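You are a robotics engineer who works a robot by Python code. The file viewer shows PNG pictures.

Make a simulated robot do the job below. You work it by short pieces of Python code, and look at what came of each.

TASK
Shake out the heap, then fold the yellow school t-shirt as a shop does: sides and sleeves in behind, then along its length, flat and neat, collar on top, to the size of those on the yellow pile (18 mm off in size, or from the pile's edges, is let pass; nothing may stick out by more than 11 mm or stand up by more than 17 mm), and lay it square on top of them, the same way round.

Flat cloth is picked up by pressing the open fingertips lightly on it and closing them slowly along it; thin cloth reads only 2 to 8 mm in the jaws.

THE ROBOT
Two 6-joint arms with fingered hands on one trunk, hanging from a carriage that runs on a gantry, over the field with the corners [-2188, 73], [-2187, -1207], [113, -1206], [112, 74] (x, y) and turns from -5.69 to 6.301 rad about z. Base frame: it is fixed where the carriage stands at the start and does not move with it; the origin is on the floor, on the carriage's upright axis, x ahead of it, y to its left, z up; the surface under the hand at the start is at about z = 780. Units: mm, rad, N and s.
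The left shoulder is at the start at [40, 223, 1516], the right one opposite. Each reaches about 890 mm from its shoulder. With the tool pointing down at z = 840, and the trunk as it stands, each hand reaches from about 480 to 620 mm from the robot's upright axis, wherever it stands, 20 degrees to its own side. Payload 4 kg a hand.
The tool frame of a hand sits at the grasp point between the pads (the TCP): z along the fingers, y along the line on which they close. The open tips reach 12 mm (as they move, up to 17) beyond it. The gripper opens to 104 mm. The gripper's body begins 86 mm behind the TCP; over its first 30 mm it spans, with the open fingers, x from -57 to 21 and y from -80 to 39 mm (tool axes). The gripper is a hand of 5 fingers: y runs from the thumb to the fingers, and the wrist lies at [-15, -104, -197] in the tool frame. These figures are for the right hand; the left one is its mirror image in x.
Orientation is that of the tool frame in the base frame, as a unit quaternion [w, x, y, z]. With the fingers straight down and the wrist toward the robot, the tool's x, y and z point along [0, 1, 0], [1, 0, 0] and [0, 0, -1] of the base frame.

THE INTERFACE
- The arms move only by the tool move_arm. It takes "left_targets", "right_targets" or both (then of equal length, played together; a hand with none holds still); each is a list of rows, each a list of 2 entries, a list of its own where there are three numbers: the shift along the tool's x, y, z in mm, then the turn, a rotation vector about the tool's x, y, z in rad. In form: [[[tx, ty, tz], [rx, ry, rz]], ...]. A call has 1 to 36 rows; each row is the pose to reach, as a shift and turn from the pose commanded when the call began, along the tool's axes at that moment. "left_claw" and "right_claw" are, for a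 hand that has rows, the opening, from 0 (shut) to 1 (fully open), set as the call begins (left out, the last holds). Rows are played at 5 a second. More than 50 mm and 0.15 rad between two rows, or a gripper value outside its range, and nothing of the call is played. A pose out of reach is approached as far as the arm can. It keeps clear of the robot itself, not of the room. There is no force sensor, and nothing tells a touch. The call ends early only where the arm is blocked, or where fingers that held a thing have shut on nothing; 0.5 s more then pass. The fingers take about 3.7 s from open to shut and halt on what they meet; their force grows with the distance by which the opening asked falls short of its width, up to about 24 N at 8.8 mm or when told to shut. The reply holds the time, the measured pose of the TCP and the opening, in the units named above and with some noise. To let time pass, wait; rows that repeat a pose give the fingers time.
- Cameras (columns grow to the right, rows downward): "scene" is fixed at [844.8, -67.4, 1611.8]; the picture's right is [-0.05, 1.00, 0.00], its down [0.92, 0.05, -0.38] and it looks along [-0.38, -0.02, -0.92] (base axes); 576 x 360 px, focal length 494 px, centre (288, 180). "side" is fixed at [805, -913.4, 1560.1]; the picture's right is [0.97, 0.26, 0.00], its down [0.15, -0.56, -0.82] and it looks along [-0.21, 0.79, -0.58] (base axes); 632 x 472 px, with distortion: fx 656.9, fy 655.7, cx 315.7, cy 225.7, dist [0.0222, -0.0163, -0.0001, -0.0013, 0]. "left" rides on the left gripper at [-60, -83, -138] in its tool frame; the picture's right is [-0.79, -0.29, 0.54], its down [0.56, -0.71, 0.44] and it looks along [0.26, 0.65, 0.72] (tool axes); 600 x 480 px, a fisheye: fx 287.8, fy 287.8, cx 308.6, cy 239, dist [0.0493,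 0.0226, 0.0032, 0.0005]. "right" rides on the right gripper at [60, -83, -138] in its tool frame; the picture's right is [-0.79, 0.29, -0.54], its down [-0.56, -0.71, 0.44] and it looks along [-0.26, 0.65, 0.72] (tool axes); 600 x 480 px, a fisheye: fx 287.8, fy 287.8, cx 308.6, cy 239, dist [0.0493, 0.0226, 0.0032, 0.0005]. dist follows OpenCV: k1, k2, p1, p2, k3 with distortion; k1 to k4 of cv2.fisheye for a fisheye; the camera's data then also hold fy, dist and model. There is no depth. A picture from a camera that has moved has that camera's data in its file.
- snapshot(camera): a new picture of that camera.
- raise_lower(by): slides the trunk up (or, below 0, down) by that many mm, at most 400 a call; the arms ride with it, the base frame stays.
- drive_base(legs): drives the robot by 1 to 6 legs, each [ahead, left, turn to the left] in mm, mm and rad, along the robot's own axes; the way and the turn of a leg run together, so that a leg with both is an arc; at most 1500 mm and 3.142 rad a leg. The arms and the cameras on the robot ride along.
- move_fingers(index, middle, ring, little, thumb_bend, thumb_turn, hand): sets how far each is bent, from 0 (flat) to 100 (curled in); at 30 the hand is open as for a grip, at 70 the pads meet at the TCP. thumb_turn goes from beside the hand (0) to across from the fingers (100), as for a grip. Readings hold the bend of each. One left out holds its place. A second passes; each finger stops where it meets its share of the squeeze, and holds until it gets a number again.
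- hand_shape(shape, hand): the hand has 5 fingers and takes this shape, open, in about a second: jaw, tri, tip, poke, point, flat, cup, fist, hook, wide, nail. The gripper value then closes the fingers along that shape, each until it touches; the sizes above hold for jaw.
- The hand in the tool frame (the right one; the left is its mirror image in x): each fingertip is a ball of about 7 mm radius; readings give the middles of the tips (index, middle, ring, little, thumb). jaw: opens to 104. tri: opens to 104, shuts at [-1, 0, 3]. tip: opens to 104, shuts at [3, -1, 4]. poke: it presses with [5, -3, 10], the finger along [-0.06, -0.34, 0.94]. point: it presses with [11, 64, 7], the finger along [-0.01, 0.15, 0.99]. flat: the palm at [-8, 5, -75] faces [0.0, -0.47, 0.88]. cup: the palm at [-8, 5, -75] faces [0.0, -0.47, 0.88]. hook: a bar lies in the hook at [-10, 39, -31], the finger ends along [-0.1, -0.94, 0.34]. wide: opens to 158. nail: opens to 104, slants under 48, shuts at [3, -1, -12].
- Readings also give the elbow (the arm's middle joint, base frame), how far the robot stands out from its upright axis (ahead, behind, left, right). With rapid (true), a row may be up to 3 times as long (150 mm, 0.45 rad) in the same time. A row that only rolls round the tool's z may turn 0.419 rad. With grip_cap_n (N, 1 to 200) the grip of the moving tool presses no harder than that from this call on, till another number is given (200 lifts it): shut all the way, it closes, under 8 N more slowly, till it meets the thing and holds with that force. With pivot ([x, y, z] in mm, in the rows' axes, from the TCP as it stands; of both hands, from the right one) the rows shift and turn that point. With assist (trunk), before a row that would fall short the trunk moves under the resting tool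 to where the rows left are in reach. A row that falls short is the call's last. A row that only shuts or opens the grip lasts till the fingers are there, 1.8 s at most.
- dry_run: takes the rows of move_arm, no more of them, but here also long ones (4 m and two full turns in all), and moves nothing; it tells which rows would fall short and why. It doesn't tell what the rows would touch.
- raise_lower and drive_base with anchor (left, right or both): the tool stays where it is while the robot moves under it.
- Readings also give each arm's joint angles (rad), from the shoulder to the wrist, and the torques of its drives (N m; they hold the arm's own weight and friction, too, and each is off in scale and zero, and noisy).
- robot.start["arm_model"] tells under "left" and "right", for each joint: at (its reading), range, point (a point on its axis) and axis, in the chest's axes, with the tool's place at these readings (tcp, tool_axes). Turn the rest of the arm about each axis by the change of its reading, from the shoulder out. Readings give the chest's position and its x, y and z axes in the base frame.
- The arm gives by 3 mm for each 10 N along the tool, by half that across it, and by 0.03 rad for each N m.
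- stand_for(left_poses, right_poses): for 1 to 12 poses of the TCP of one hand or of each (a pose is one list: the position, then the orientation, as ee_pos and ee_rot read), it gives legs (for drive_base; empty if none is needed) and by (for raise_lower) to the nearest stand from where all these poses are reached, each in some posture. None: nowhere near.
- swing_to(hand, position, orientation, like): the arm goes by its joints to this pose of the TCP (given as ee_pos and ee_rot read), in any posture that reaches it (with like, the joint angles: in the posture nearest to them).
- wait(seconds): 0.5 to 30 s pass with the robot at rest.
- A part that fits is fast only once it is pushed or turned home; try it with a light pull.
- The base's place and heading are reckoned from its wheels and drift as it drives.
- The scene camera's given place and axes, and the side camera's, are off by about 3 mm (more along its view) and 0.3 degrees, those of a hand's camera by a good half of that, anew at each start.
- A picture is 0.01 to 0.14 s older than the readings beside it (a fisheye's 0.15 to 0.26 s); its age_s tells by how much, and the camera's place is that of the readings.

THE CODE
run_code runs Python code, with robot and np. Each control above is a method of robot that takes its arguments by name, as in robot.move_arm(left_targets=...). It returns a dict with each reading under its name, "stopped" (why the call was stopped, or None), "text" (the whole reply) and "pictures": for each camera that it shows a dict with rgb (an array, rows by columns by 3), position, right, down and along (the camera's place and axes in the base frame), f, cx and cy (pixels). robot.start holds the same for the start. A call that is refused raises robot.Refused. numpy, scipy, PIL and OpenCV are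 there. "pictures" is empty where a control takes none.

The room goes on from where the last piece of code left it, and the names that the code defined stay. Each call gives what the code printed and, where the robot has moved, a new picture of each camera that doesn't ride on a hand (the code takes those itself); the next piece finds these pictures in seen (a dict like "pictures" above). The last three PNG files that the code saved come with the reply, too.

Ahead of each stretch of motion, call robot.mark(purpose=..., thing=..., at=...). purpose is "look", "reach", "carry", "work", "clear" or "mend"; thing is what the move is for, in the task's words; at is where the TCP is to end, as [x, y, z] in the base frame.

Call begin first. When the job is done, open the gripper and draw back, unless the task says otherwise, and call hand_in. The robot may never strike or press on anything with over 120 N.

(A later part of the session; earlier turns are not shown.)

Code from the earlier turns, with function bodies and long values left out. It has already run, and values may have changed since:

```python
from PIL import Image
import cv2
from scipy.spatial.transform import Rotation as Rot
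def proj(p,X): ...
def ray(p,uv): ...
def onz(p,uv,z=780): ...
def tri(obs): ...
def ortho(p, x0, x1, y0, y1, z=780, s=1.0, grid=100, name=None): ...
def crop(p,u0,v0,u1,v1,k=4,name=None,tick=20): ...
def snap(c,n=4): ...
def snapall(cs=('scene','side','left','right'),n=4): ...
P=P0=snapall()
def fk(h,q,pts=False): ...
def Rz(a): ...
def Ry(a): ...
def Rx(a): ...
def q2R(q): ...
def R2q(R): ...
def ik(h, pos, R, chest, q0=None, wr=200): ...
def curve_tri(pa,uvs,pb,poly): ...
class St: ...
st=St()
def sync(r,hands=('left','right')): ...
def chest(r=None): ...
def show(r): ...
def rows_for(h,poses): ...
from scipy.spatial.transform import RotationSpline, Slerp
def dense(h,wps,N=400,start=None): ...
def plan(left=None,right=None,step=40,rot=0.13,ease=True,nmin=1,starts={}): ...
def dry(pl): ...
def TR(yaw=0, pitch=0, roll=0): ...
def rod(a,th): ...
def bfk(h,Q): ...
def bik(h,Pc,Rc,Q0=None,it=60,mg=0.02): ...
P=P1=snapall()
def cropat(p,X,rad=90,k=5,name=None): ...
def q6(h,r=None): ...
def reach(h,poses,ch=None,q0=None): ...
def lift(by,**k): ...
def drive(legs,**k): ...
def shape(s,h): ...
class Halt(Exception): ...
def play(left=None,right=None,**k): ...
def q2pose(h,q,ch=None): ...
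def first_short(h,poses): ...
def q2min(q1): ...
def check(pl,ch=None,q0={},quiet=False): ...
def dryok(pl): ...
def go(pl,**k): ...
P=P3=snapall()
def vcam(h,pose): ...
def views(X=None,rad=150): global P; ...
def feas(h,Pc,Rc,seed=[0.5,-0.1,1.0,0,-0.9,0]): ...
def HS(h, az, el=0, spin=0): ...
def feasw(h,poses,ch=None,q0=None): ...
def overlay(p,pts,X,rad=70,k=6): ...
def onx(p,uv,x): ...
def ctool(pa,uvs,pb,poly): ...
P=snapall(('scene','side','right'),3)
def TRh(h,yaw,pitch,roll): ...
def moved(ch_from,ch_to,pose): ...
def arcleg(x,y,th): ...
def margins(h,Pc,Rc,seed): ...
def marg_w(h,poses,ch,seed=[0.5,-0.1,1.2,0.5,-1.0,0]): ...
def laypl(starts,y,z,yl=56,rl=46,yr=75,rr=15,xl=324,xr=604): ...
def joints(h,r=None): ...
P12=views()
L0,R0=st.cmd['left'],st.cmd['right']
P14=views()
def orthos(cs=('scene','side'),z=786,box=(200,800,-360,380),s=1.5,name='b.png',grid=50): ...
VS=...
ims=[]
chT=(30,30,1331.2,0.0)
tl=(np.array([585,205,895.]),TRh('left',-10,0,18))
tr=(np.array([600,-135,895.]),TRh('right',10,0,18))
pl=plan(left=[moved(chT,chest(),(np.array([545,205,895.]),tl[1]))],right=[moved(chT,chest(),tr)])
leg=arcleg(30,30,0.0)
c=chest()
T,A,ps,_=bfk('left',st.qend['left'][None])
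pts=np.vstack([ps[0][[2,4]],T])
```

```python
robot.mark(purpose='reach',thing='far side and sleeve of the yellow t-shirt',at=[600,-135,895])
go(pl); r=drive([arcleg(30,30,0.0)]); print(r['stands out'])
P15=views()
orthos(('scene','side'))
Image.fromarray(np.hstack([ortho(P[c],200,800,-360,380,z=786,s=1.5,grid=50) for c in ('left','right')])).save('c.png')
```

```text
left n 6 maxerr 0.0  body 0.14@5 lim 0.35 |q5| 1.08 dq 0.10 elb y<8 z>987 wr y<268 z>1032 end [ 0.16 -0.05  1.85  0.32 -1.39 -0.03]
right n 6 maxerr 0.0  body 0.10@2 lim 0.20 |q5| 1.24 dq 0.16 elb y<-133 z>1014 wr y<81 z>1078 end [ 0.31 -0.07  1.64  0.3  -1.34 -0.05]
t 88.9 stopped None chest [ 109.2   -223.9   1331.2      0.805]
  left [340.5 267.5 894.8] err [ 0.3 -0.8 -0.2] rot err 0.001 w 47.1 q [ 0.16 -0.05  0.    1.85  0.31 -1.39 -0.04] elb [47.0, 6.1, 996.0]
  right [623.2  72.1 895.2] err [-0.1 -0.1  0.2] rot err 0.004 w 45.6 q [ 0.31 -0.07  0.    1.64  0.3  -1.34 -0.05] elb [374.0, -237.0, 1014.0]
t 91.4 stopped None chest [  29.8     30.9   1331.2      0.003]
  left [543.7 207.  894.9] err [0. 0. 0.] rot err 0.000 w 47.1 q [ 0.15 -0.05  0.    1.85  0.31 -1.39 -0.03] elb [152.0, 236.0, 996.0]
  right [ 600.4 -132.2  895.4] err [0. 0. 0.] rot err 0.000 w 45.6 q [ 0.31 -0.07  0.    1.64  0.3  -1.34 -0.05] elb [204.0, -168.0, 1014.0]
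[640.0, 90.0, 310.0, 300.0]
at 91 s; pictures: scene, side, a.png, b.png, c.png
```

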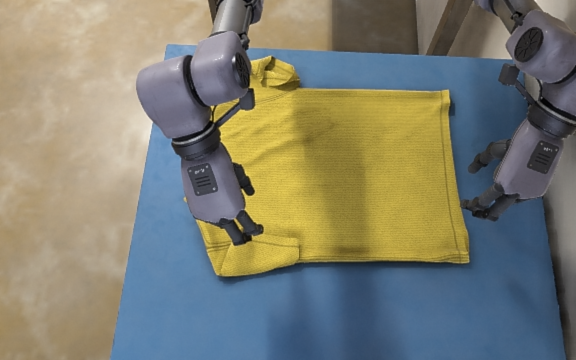

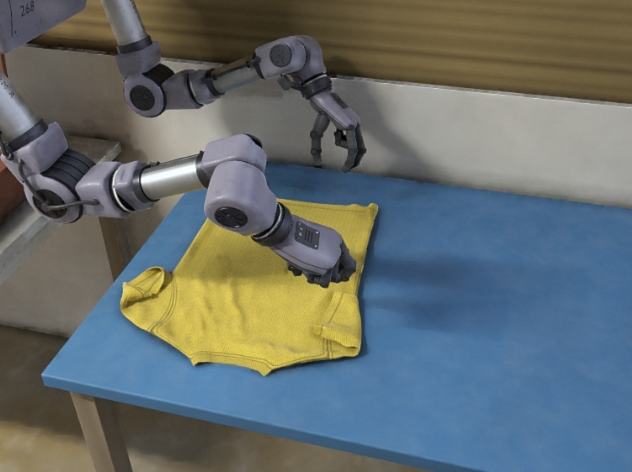

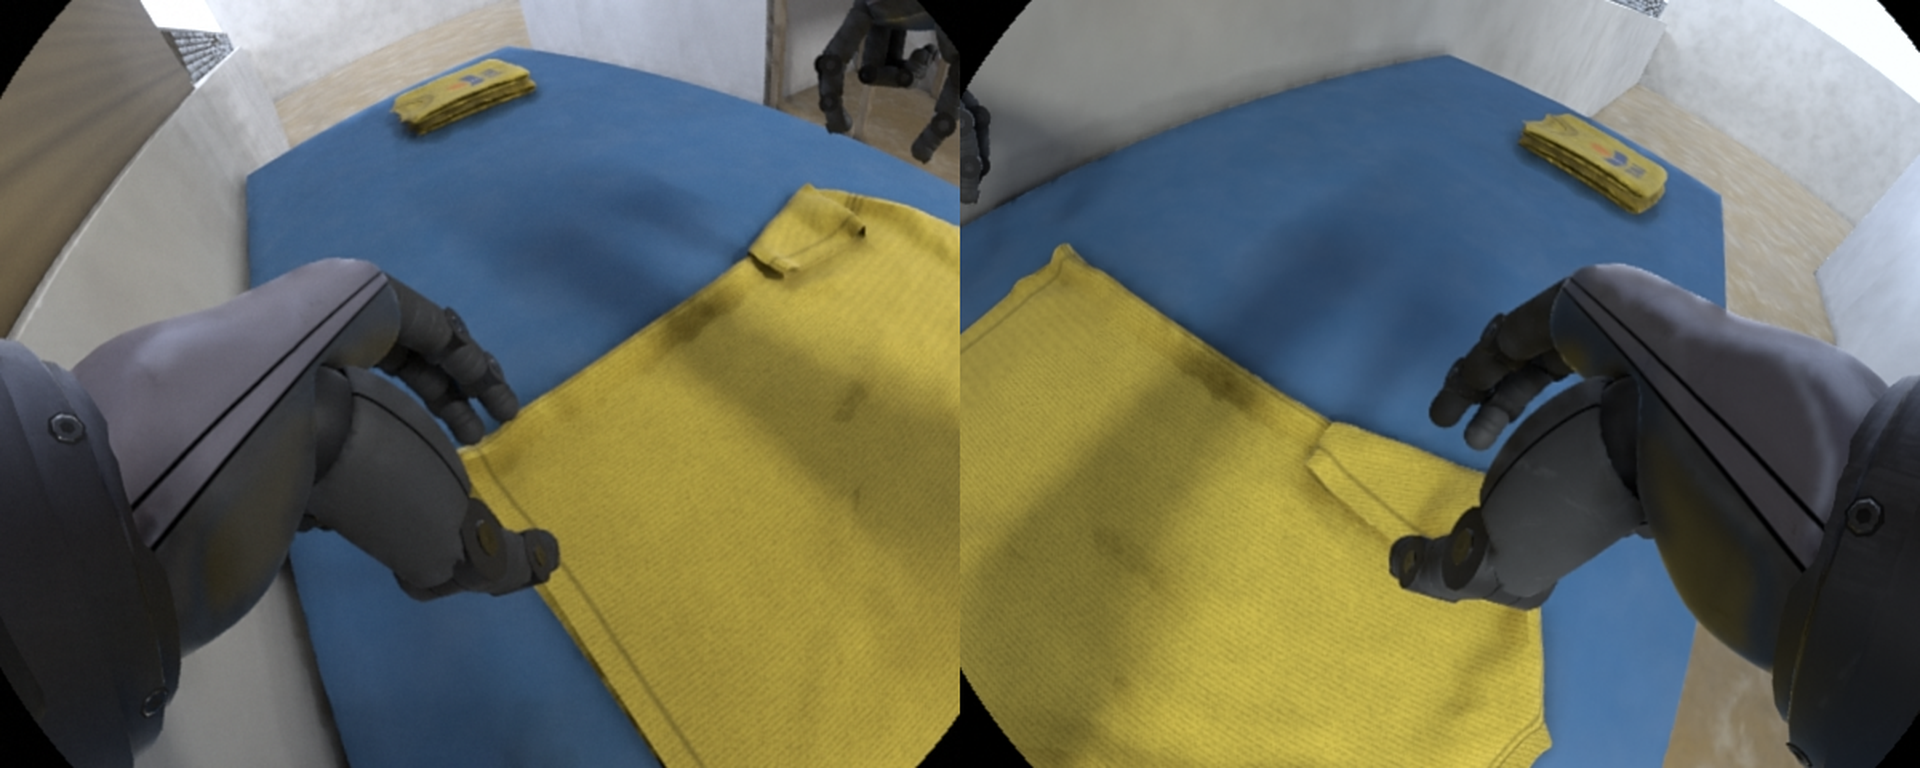

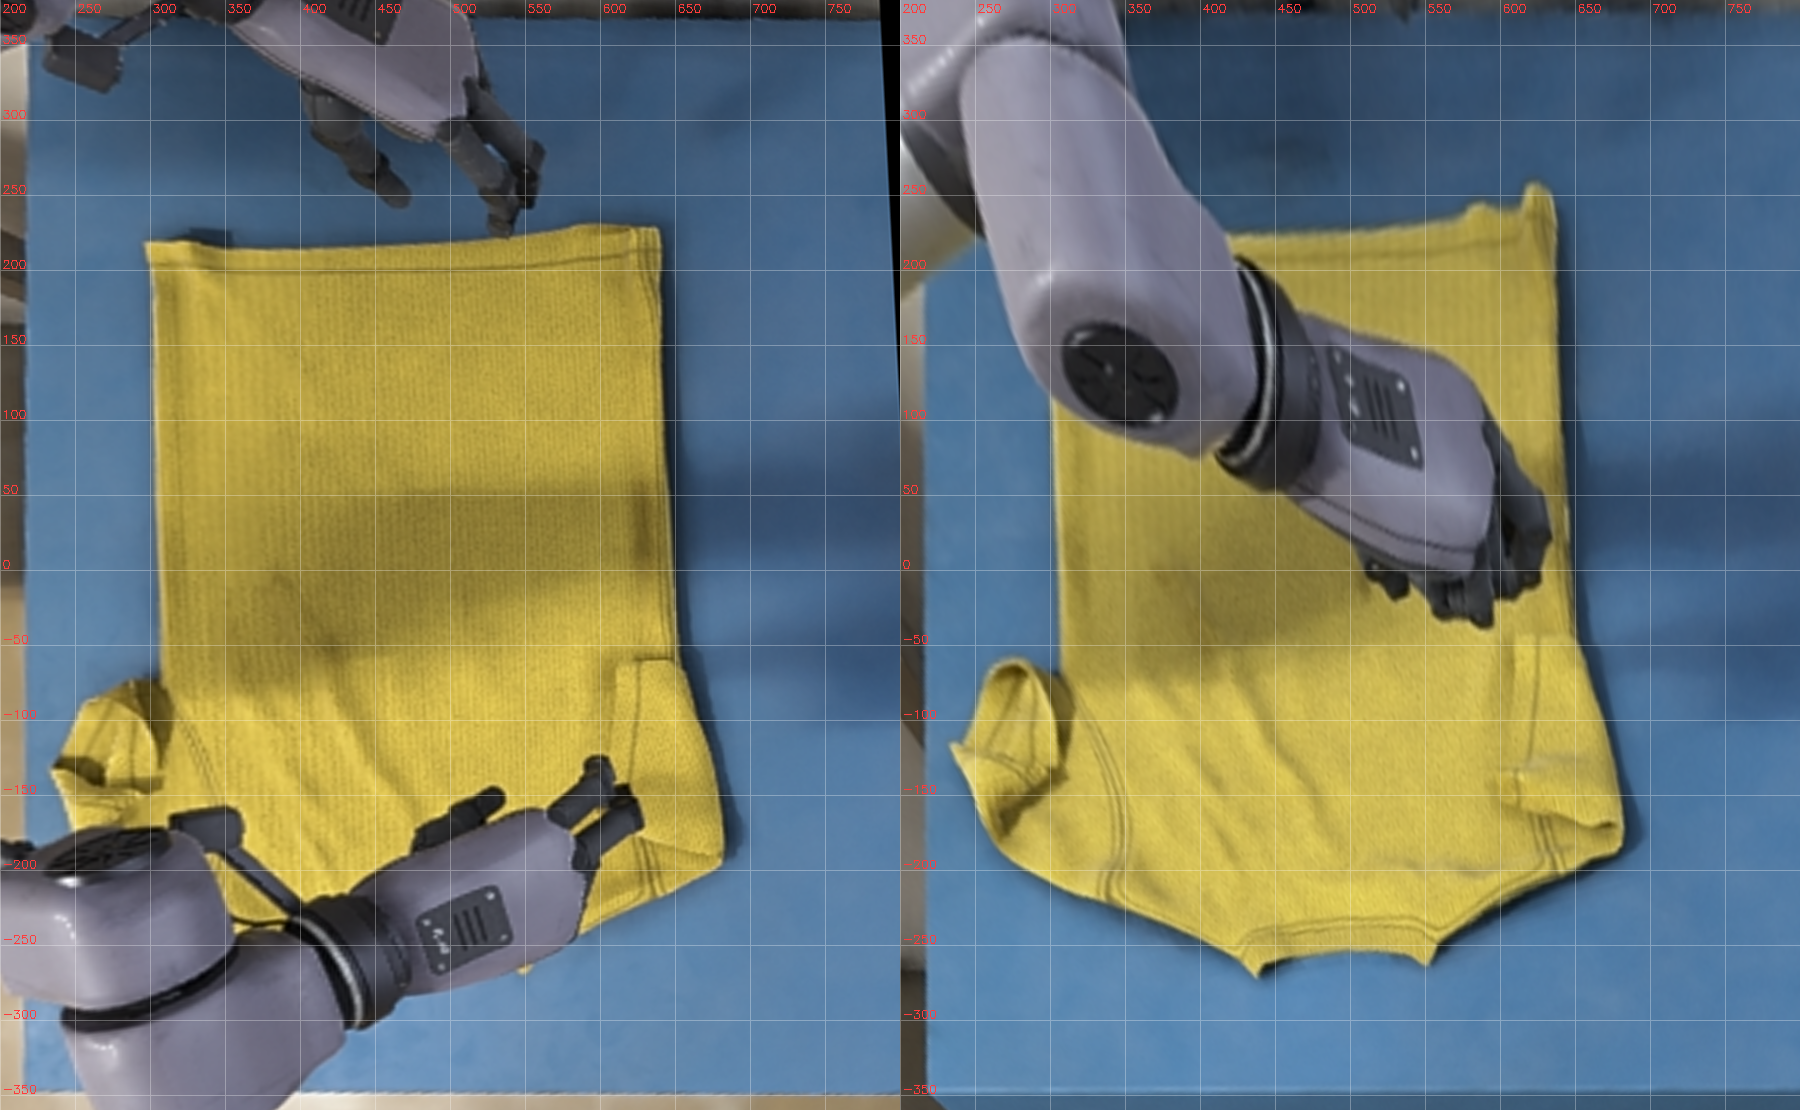

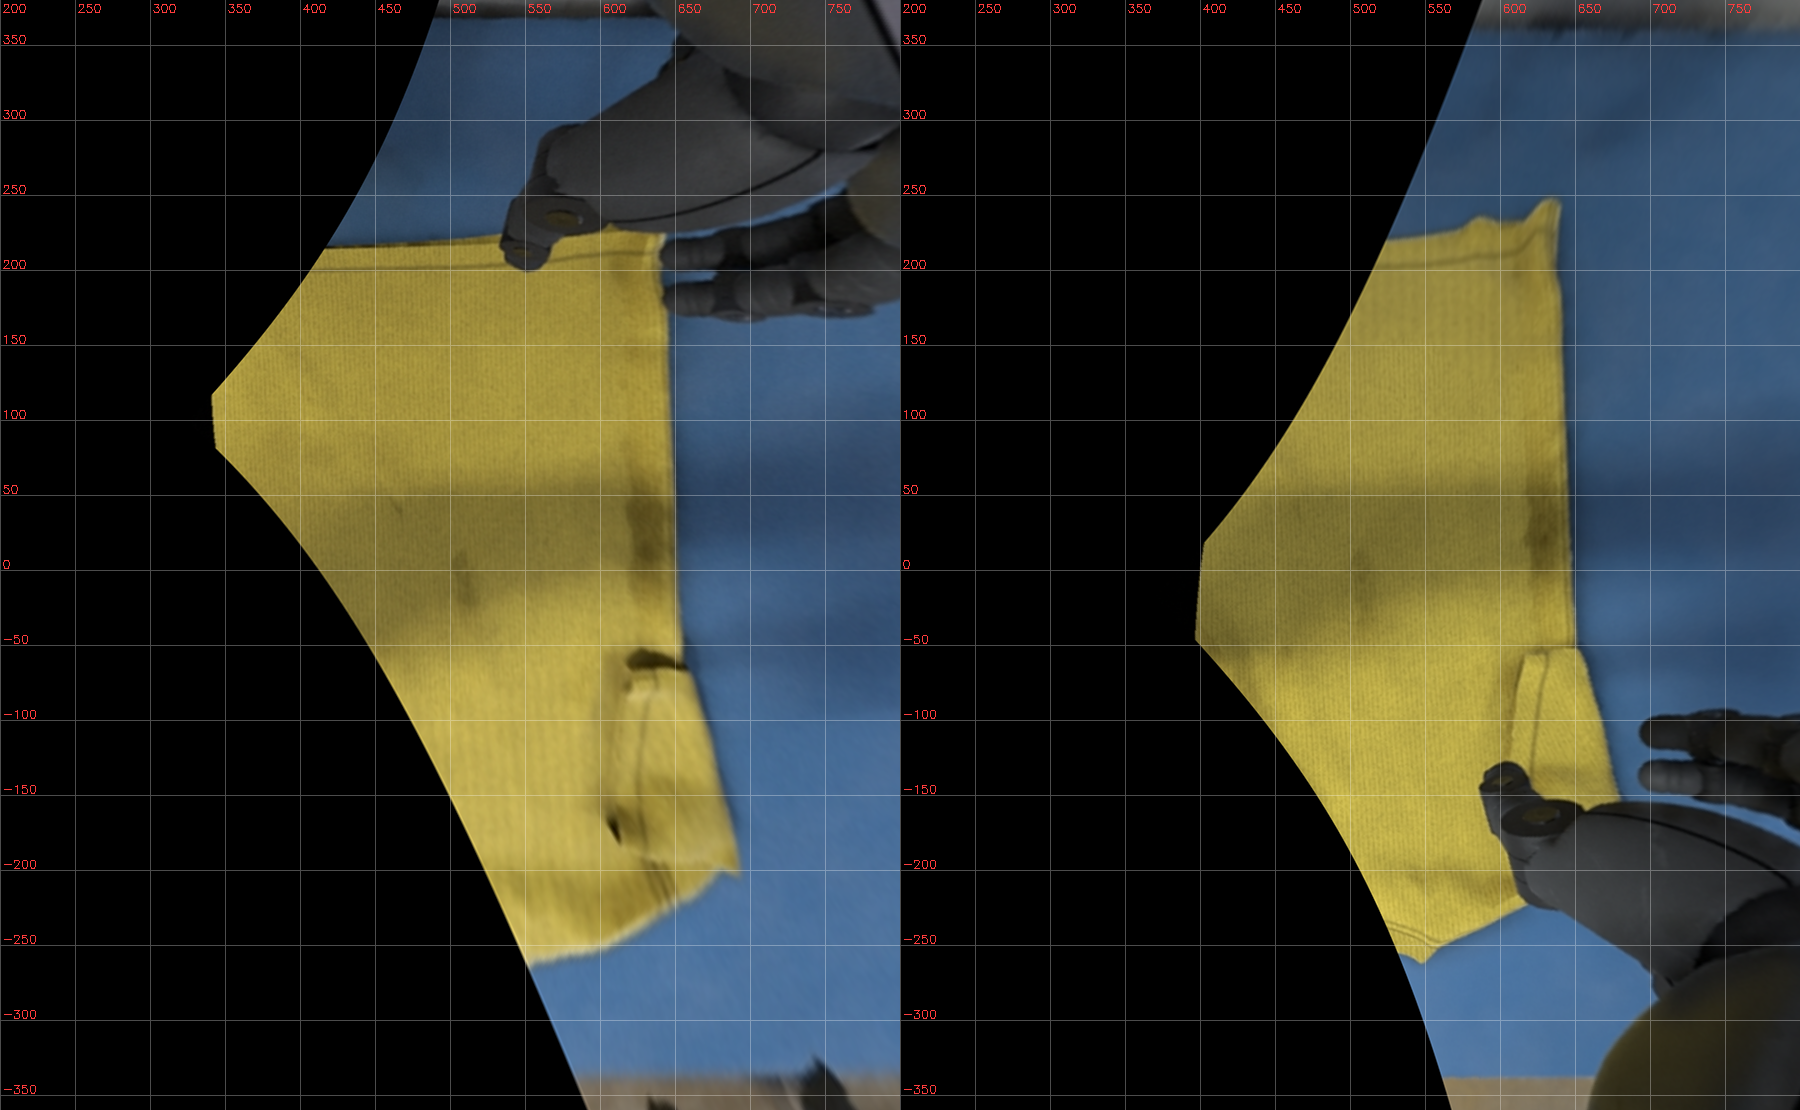

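```python
def otri(obs,z=786):
    # obs: (picture, x, y as read in its top-down view at height z)
    return tri([(p,proj(p,(x,y,z))) for p,x,y in obs])
S,D,L,R_=P['scene'],P['side'],P['left'],P['right']
print('stain',otri([(L,510,-5),(R_,508,0)]))
print('cuff top corner',otri([(P14['scene'],598,-164),(D,601,-147),(L,610,-178)]))
print('cuff low corner',otri([(S,611,-63),(D,607,-45),(L,618,-72),(R_,616,-57)]))
print('hem corner',otri([(S,638,227),(D,633,255),(L,642,221),(R_,638,246)]))
print('shoulder fold',otri([(S,681,-196),(D,681,-180),(L,692,-202)]))
print('near hem corner',otri([(S,297,218),(D,295,240)]))
print('near cuff tip',otri([(S,234,-134),(D,234,-117)]),otri([(S,308,-140),(D,308,-134)]),otri([(S,268,-85),(D,272,-60)]))
a=cropat(L,(630,-130,795),50,8);b=cropat(D,(630,-130,795),50,8)
Image.fromarray(np.hstack([a,b])).save('a.png')
a=cropat(S,(275,-130,800),40,10);b=cropat(D,(275,-130,800),40,10)
Image.fromarray(np.hstack([a,b])).save('b.png')
```

```text
stain (array([508.7,  -1.9, 790. ]), [0.6, 0.6])
cuff top corner (array([ 603.2, -161. ,  798.9]), [1.9, 1.6, 1.1])
cuff low corner (array([611.8, -60.9, 797.8]), [3.2, 2.3, 1.1, 0.6])
hem corner (array([635.6, 223.4, 800.9]), [6.0, 5.3, 4.6, 4.7])
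shoulder fold (array([ 683.5, -191.4,  795.7]), [3.1, 1.8, 2.8])
near hem corner (array([308.2, 211.8, 804.4]), [0.9, 0.9])
near cuff tip (array([ 245.3, -132.7,  801.3]), [0.0, 0.0]) (array([ 311.5, -139.5,  791.4]), [0.0, 0.0]) (array([286. , -84.5, 809.1]), [1.6, 1.6])
at 91 s; pictures: a.png, b.png
```

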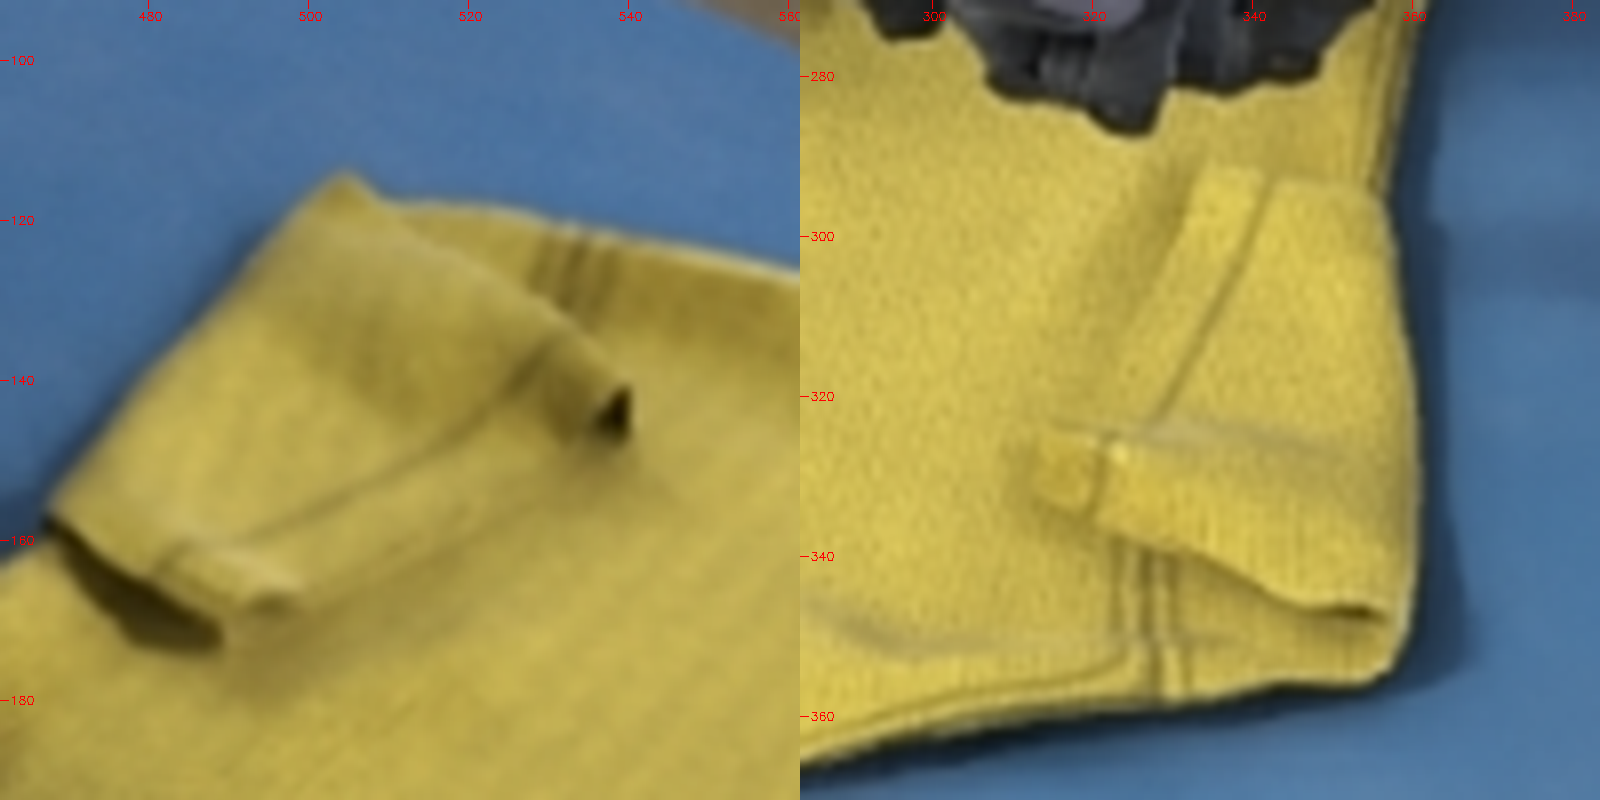

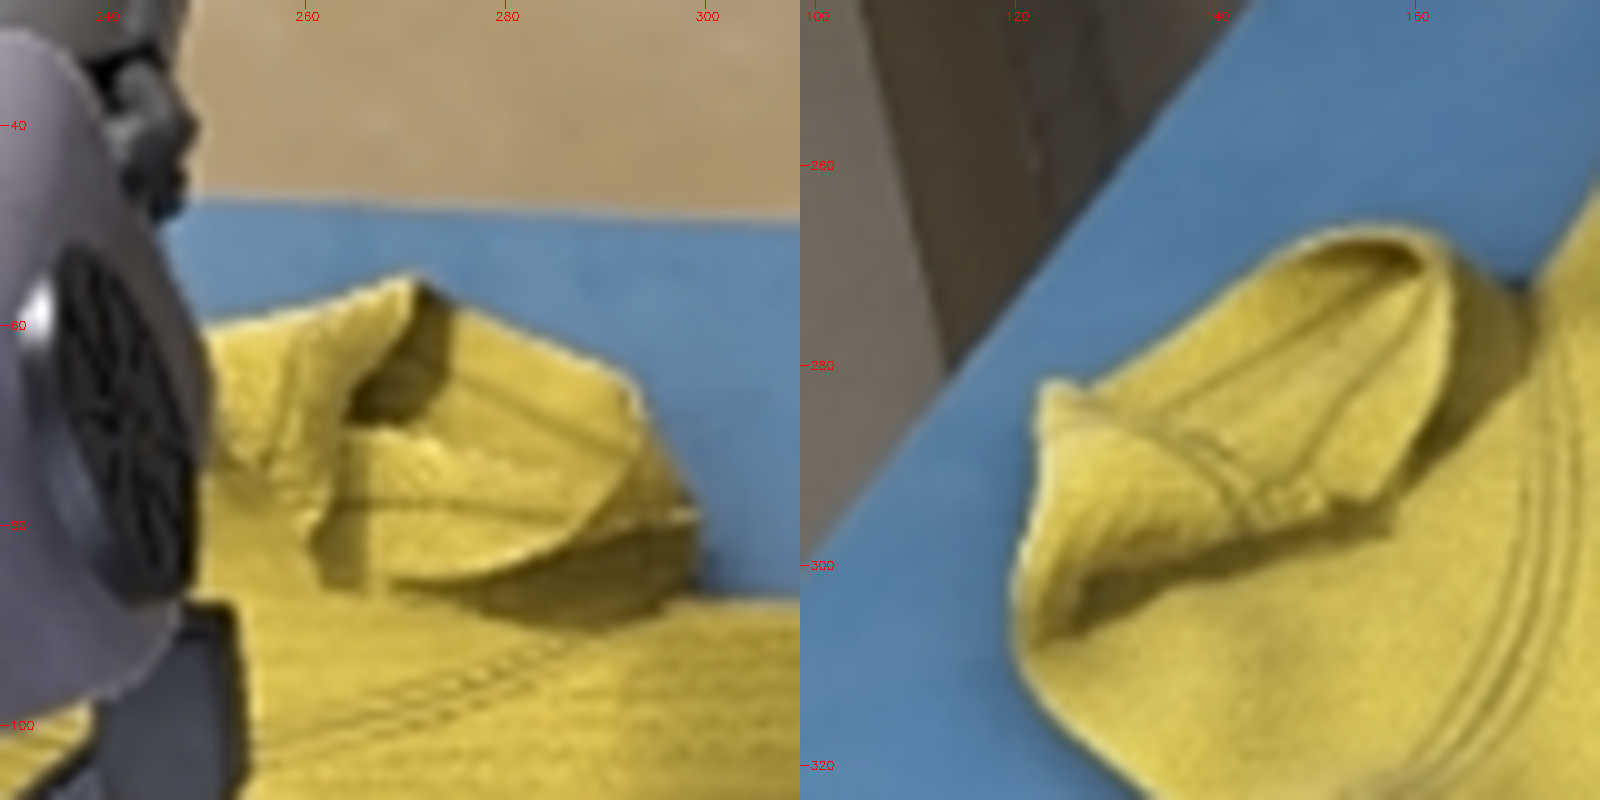

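```python
RL=TRh('left',-10,-6,8); RR=TRh('right',12,-9,4)
gl=np.array([630,203,795.5]); gr=np.array([671,-170,796.5])
pl=plan(left=[(gl+[-6,0,35],RL),(gl,RL)],right=[(gr+[-6,2,35],RR),(gr,RR)],step=26)
check(pl)
def arc(h,p0,p1,H,R0,R1,n=12,lead=0.0):
    out=[];sl=Slerp([0,1],Rot.from_matrix(np.array([R0,R1])))
    for t in np.linspace(0,1,n+1)[1:]:
        a=np.pi*t; s=(1-np.cos(a))/2
        out.append((p0+(p1-p0)*s+np.array([0,0,H*np.sin(a)]),sl(t).as_matrix()))
    return out
fl=dict(left=arc('left',gl,np.array([503,198,807.]),52,RL,TRh('left',-14,30,10)),right=arc('right',gr,np.array([500,-179,810.]),70,RR,TRh('right',12,30,8)))
check(fl,q0=st.qend)
```

```text
left n 7 maxerr 0.0  body 0.11@4 lim 0.28 |q5| 1.07 dq 0.14 elb y<233 z>999 wr y<295 z>999 end [ 0.44 -0.12  1.14  0.1  -1.07 -0.13]
right n 7 maxerr 0.0  body 0.15@0 lim 0.32 |q5| 1.01 dq 0.17 elb y<-165 z>1017 wr y<-211 z>1006 end [ 0.64 -0.07  0.84  0.1  -1.01 -0.18]
left n 12 maxerr 0.0  body 0.07@4 lim 0.28 |q5| 0.57 dq 0.14 elb y<242 z>988 wr y<291 z>921 end [-0.22 -0.03  1.8   0.72 -0.57 -0.66]
right n 12 maxerr 0.0  body 0.14@4 lim 0.34 |q5| 0.50 dq 0.17 elb y<-169 z>986 wr y<-217 z>925 end [-0.25  0.06  1.82  0.69 -0.5  -0.56]
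at 91 s; pictures: none, as the robot has not moved
```

```python
robot.mark(purpose='reach',thing='far side and sleeve of the yellow t-shirt',at=gr.tolist())
go(pl,lc=0.3,rc=0.3)
def tips(h,r=None):
    r=r or st.r; return (np.array(r[h+'_fingertips'])@q2R(r[h+'_ee_rot']).T+np.array(r[h+'_ee_pos']))[[0,1,4]].round(1)
def closeup(name='a.png',rad=80,k=4,n=3):
    global P
    P=snapall(n=n)
    rows=[]
    for h in ('left','right'):
        X=np.array(st.r[h+'_ee_pos'])
        rows.append(np.hstack([cropat(P[h],X,rad,k),cropat(P['side'],X,rad//2,2*k),cropat(P['scene'],X,rad//2,2*k)]))
    Image.fromarray(np.vstack(rows)).save(name); return P
for h in ('left','right'): print(h,tips(h).tolist(),st.r[h+'_joint torques'])
closeup();
```

```text
left n 7 maxerr 0.0  body 0.11@4 lim 0.28 |q5| 1.07 dq 0.14 elb y<233 z>999 wr y<295 z>999 end [ 0.44 -0.12  1.14  0.1  -1.07 -0.13]
right n 7 maxerr 0.0  body 0.15@0 lim 0.32 |q5| 1.01 dq 0.17 elb y<-165 z>1017 wr y<-211 z>1006 end [ 0.64 -0.07  0.84  0.1  -1.01 -0.18]
t 93.3 stopped None chest [  29.4     30.9   1331.2      0.003]
  left [629.  202.6 795.8] err [-1.  -0.4  0.3] rot err 0.003 w 31.2 q [ 0.44 -0.12  0.    1.15  0.1  -1.07 -0.13] elb [242.0, 215.0, 1035.0]
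  right [ 669.8 -170.1  796.5] err [-1.2 -0.1  0. ] rot err 0.003 w 30.0 q [ 0.64 -0.07  0.    0.84  0.1  -1.01 -0.18] elb [299.0, -168.0, 1073.0]
left [[649.6, 190.3, 791.2], [651.7, 207.3, 788.7], [606.5, 206.4, 795.3]] [18.56, -1.61, 1.07, 8.53, -1.02, 0.92, 0.03]
right [[689.9, -158.4, 788.9], [693.4, -175.1, 788.7], [646.7, -174.3, 797.1]] [18.84, -1.51, -0.01, 8.54, -0.98, 0.5, -0.14]
at 93 s; pictures: scene, side, a.png
```

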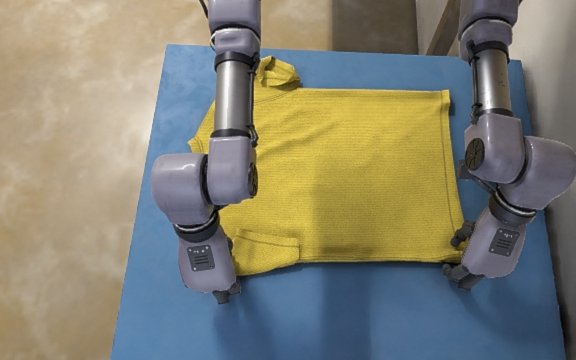

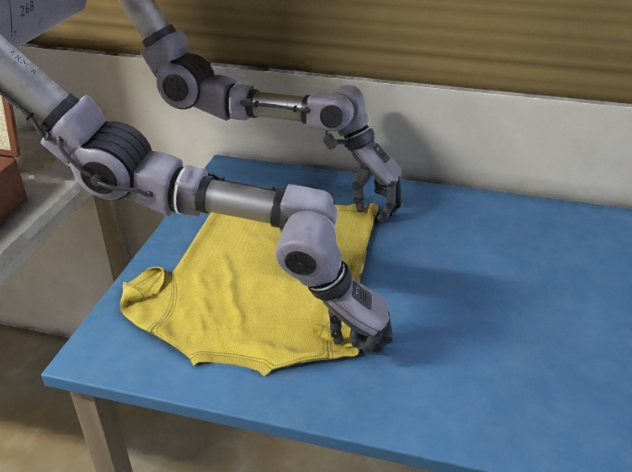

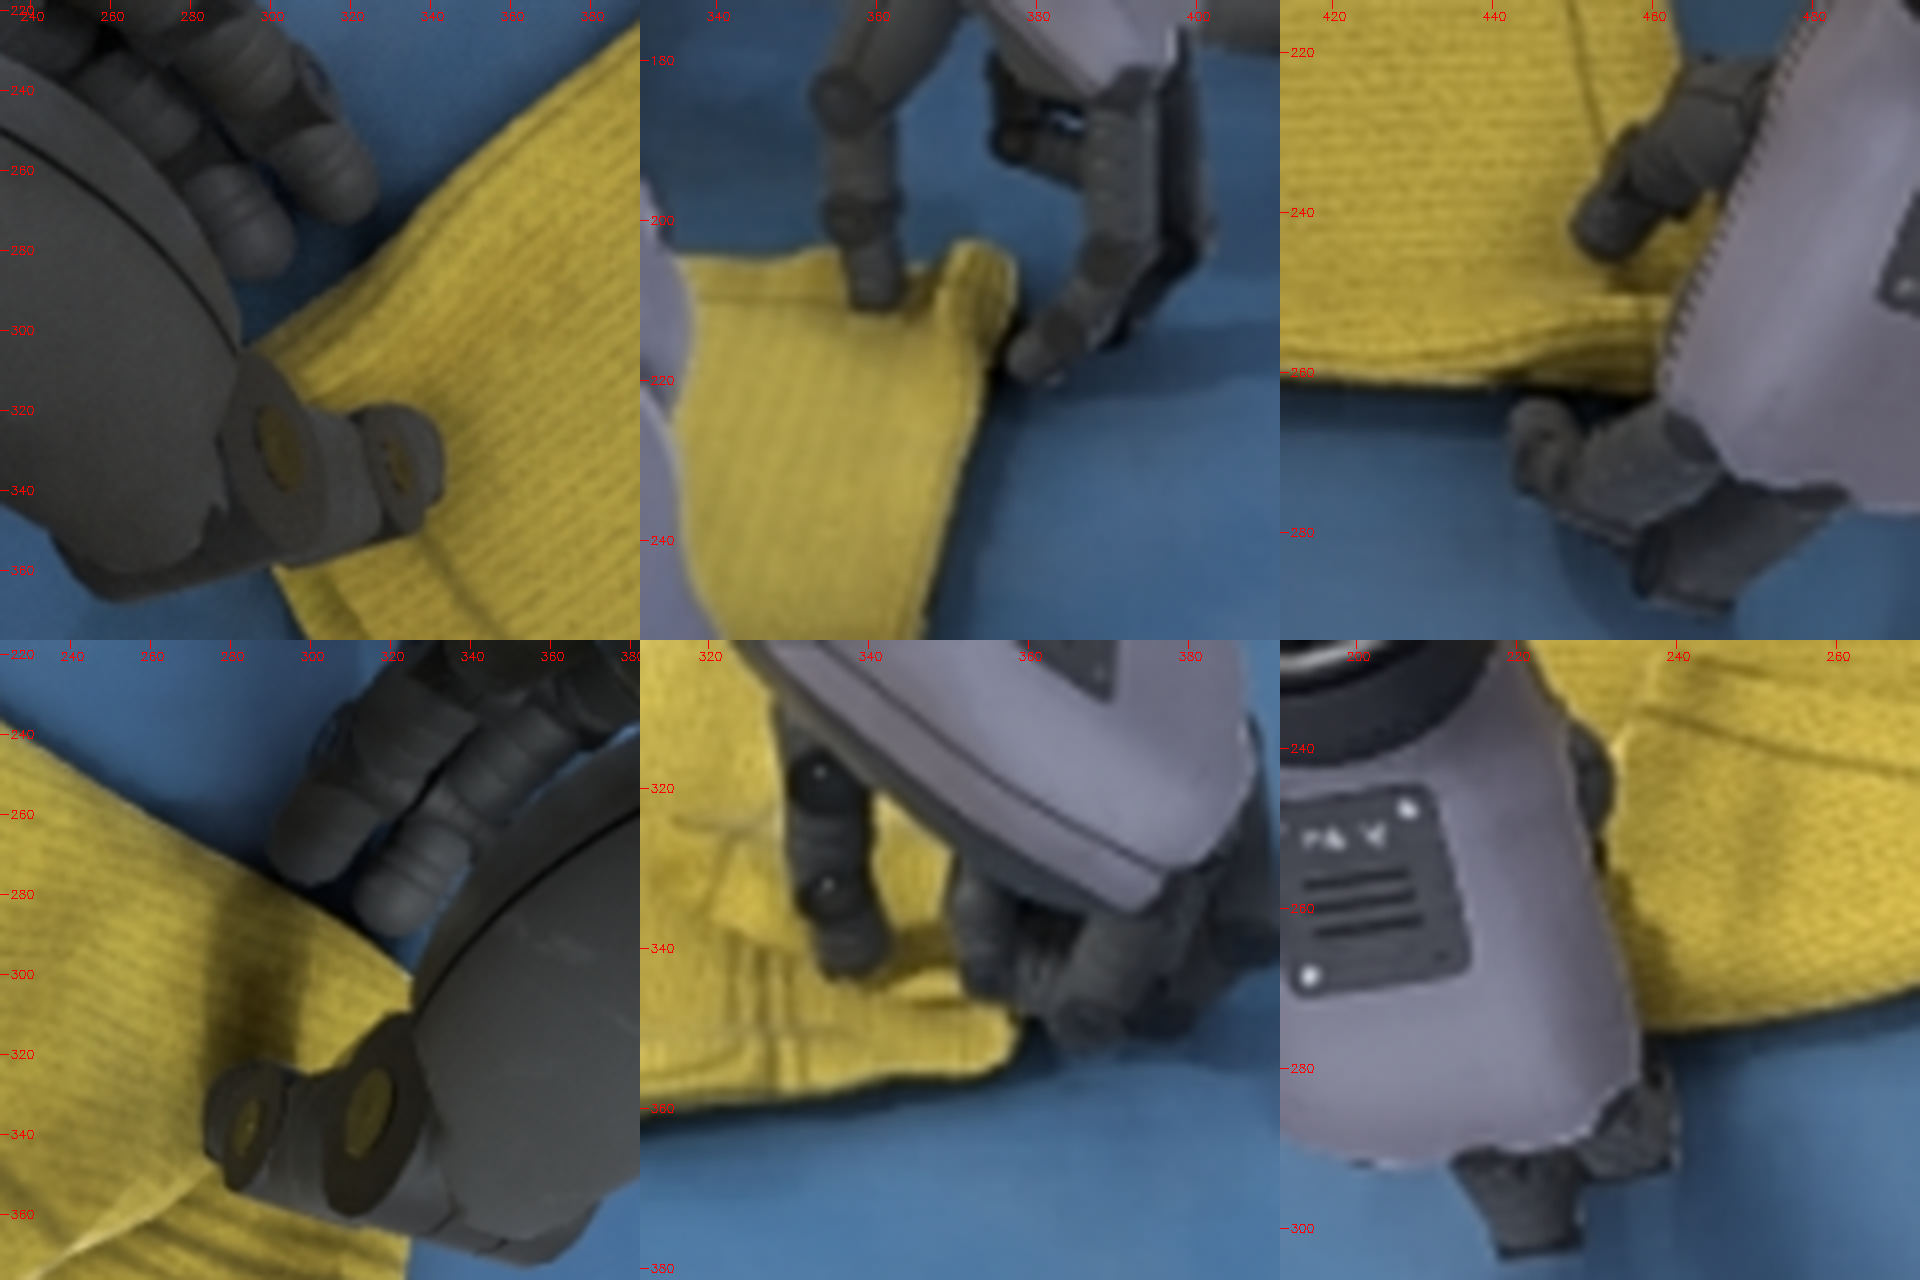

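```python
gl2=gl+[0,0,-2.5]; gr2=gr+[0,3,-3.5]
n=6
play(left=[(gl+(gl2-gl)*min(1,(i+1)/4),RL) for i in range(n)],right=[(gr+(gr2-gr)*min(1,(i+1)/4),RR) for i in range(n)],lc=0,rc=0)
if max(st.r['left_grip_width'],st.r['right_grip_width'])>9: play(left=[st.cmd['left']],right=[st.cmd['right']],lc=0,rc=0)
for h in ('left','right'): print(h,tips(h).tolist(),st.r[h+'_joint torques'])
fl=dict(left=arc('left',gl2,np.array([503,198,807.]),52,RL,TRh('left',-14,30,10)),right=arc('right',gr2,np.array([500,-176,810.]),70,RR,TRh('right',12,30,8)))
robot.mark(purpose='work',thing='fold the far side and sleeve in',at=[500,-176,810])
go({h:fl[h][:3] for h in fl})
closeup();
```

```text
t 95.1 stopped None chest [  30.1     30.8   1331.3      0.003]
  left [631.7 202.4 794.6] err [ 1.7 -0.6  1.6] rot err 0.006 w 0.0 q [ 0.44 -0.12  0.    1.14  0.1  -1.06 -0.13] elb [243.0, 215.0, 1036.0]
  right [ 671.7 -167.2  794.2] err [ 0.7 -0.2  1.2] rot err 0.002 w 0.0 q [ 0.64 -0.07  0.    0.82  0.1  -1.   -0.18] elb [300.0, -166.0, 1075.0]
left [[637.5, 194.4, 789.8], [638.2, 210.3, 787.6], [625.0, 203.4, 790.7]] [16.36, -1.24, 0.69, 6.73, -0.99, 0.34, -0.08]
right [[674.2, -159.7, 789.4], [676.5, -175.6, 788.0], [660.2, -169.0, 792.4]] [17.08, -1.2, 0.04, 7.06, -0.83, 0.28, -0.22]
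left n 3 maxerr 0.0  body 0.08@2 lim 0.29 |q5| 1.07 dq 0.11 elb y<215 z>1012 wr y<268 z>1005 end [ 0.29 -0.12  1.46  0.16 -1.08 -0.18]
right n 3 maxerr 0.0  body 0.16@2 lim 0.33 |q5| 1.04 dq 0.17 elb y<-167 z>1029 wr y<-214 z>1017 end [ 0.41 -0.07  1.33  0.15 -1.11 -0.2 ]
t 96.2 stopped None chest [  29.6     30.9   1331.2      0.003]
  left [611.2 202.  832.3] err [-0.2 -0.3  0.5] rot err 0.003 w 0.0 q [ 0.28 -0.12  0.    1.46  0.16 -1.08 -0.18] elb [194.0, 214.0, 1012.0]
  right [ 645.  -168.2  844.8] err [-1.   0.1 -0.2] rot err 0.003 w 0.0 q [ 0.41 -0.07  0.    1.33  0.15 -1.11 -0.19] elb [234.0, -169.0, 1028.0]
at 96 s; pictures: scene, side, a.png
```

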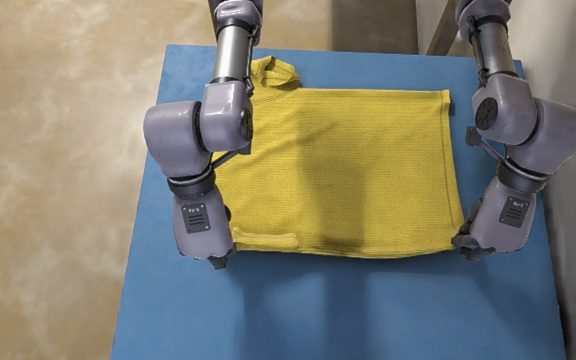

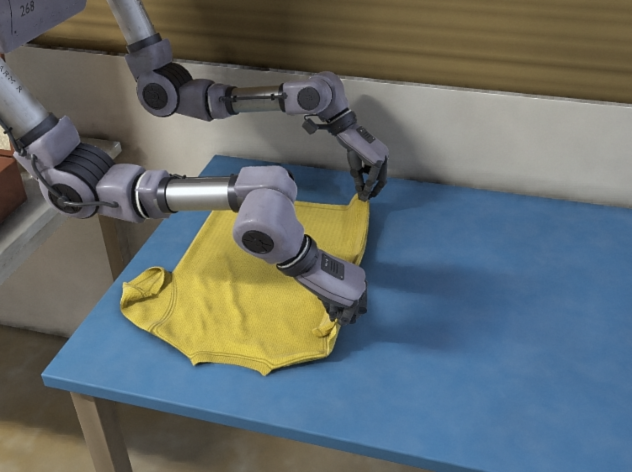

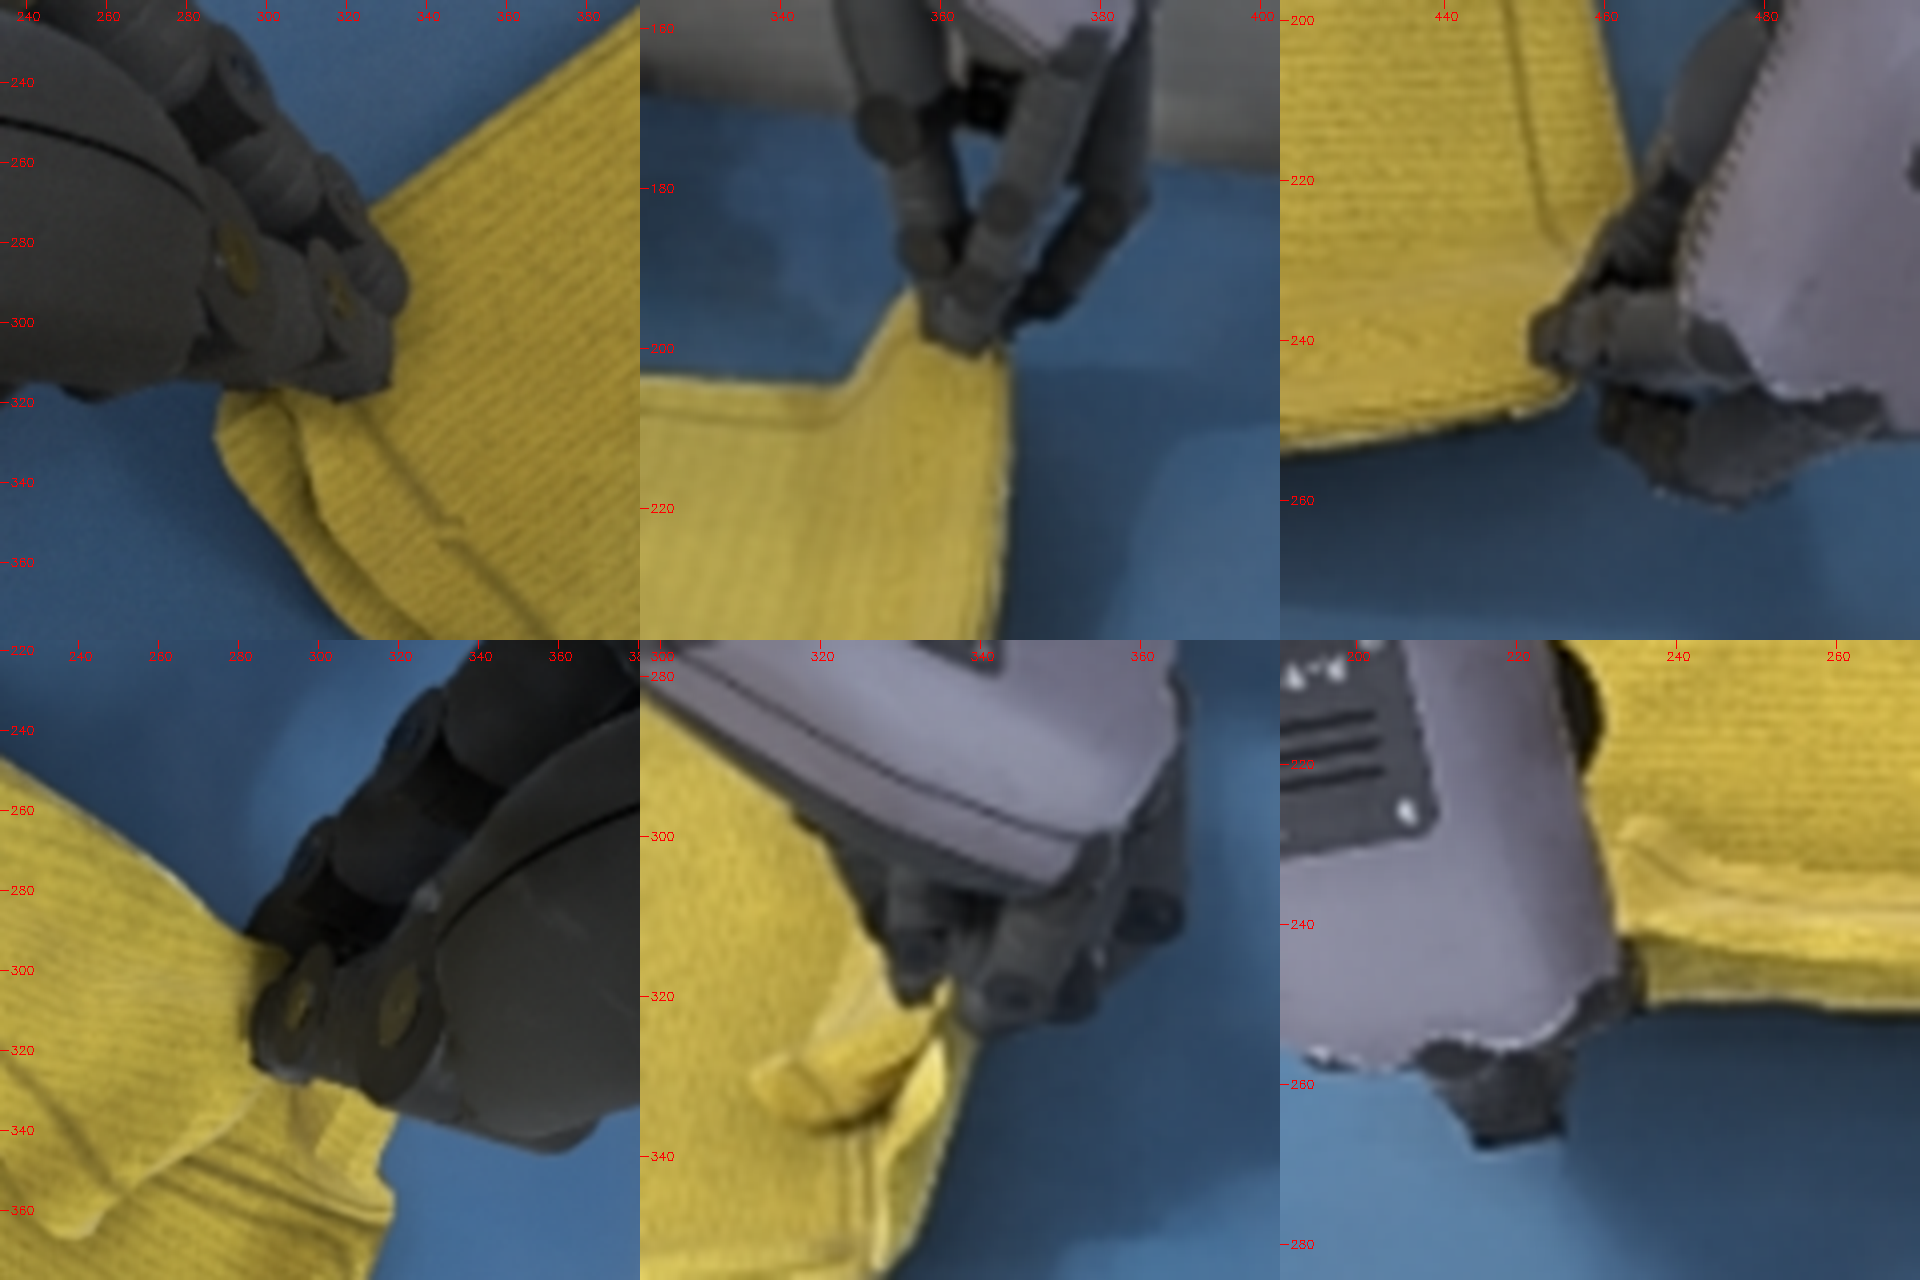

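```python
go({h:fl[h][3:] for h in fl})
closeup(); orthos()
```

```text
left n 9 maxerr 0.0  body 0.07@1 lim 0.28 |q5| 0.57 dq 0.14 elb y<243 z>988 wr y<291 z>921 end [-0.22 -0.03  1.8   0.72 -0.57 -0.66]
right n 9 maxerr 0.0  body 0.13@1 lim 0.34 |q5| 0.50 dq 0.15 elb y<-170 z>986 wr y<-227 z>925 end [-0.25  0.05  1.82  0.68 -0.5  -0.57]
t 98.8 stopped None chest [  29.6     30.9   1331.3      0.003]
  left [502.5 198.4 806.5] err [-0.5  0.4 -0.5] rot err 0.002 w 0.0 q [-0.22 -0.03  0.    1.8   0.72 -0.56 -0.66] elb [24.0, 243.0, 989.0]
  right [ 499.5 -175.7  810.4] err [-0.5  0.3  0.4] rot err 0.005 w 0.0 q [-0.25  0.04  0.    1.83  0.67 -0.51 -0.56] elb [15.0, -208.0, 991.0]
at 99 s; pictures: scene, side, a.png, b.png
```

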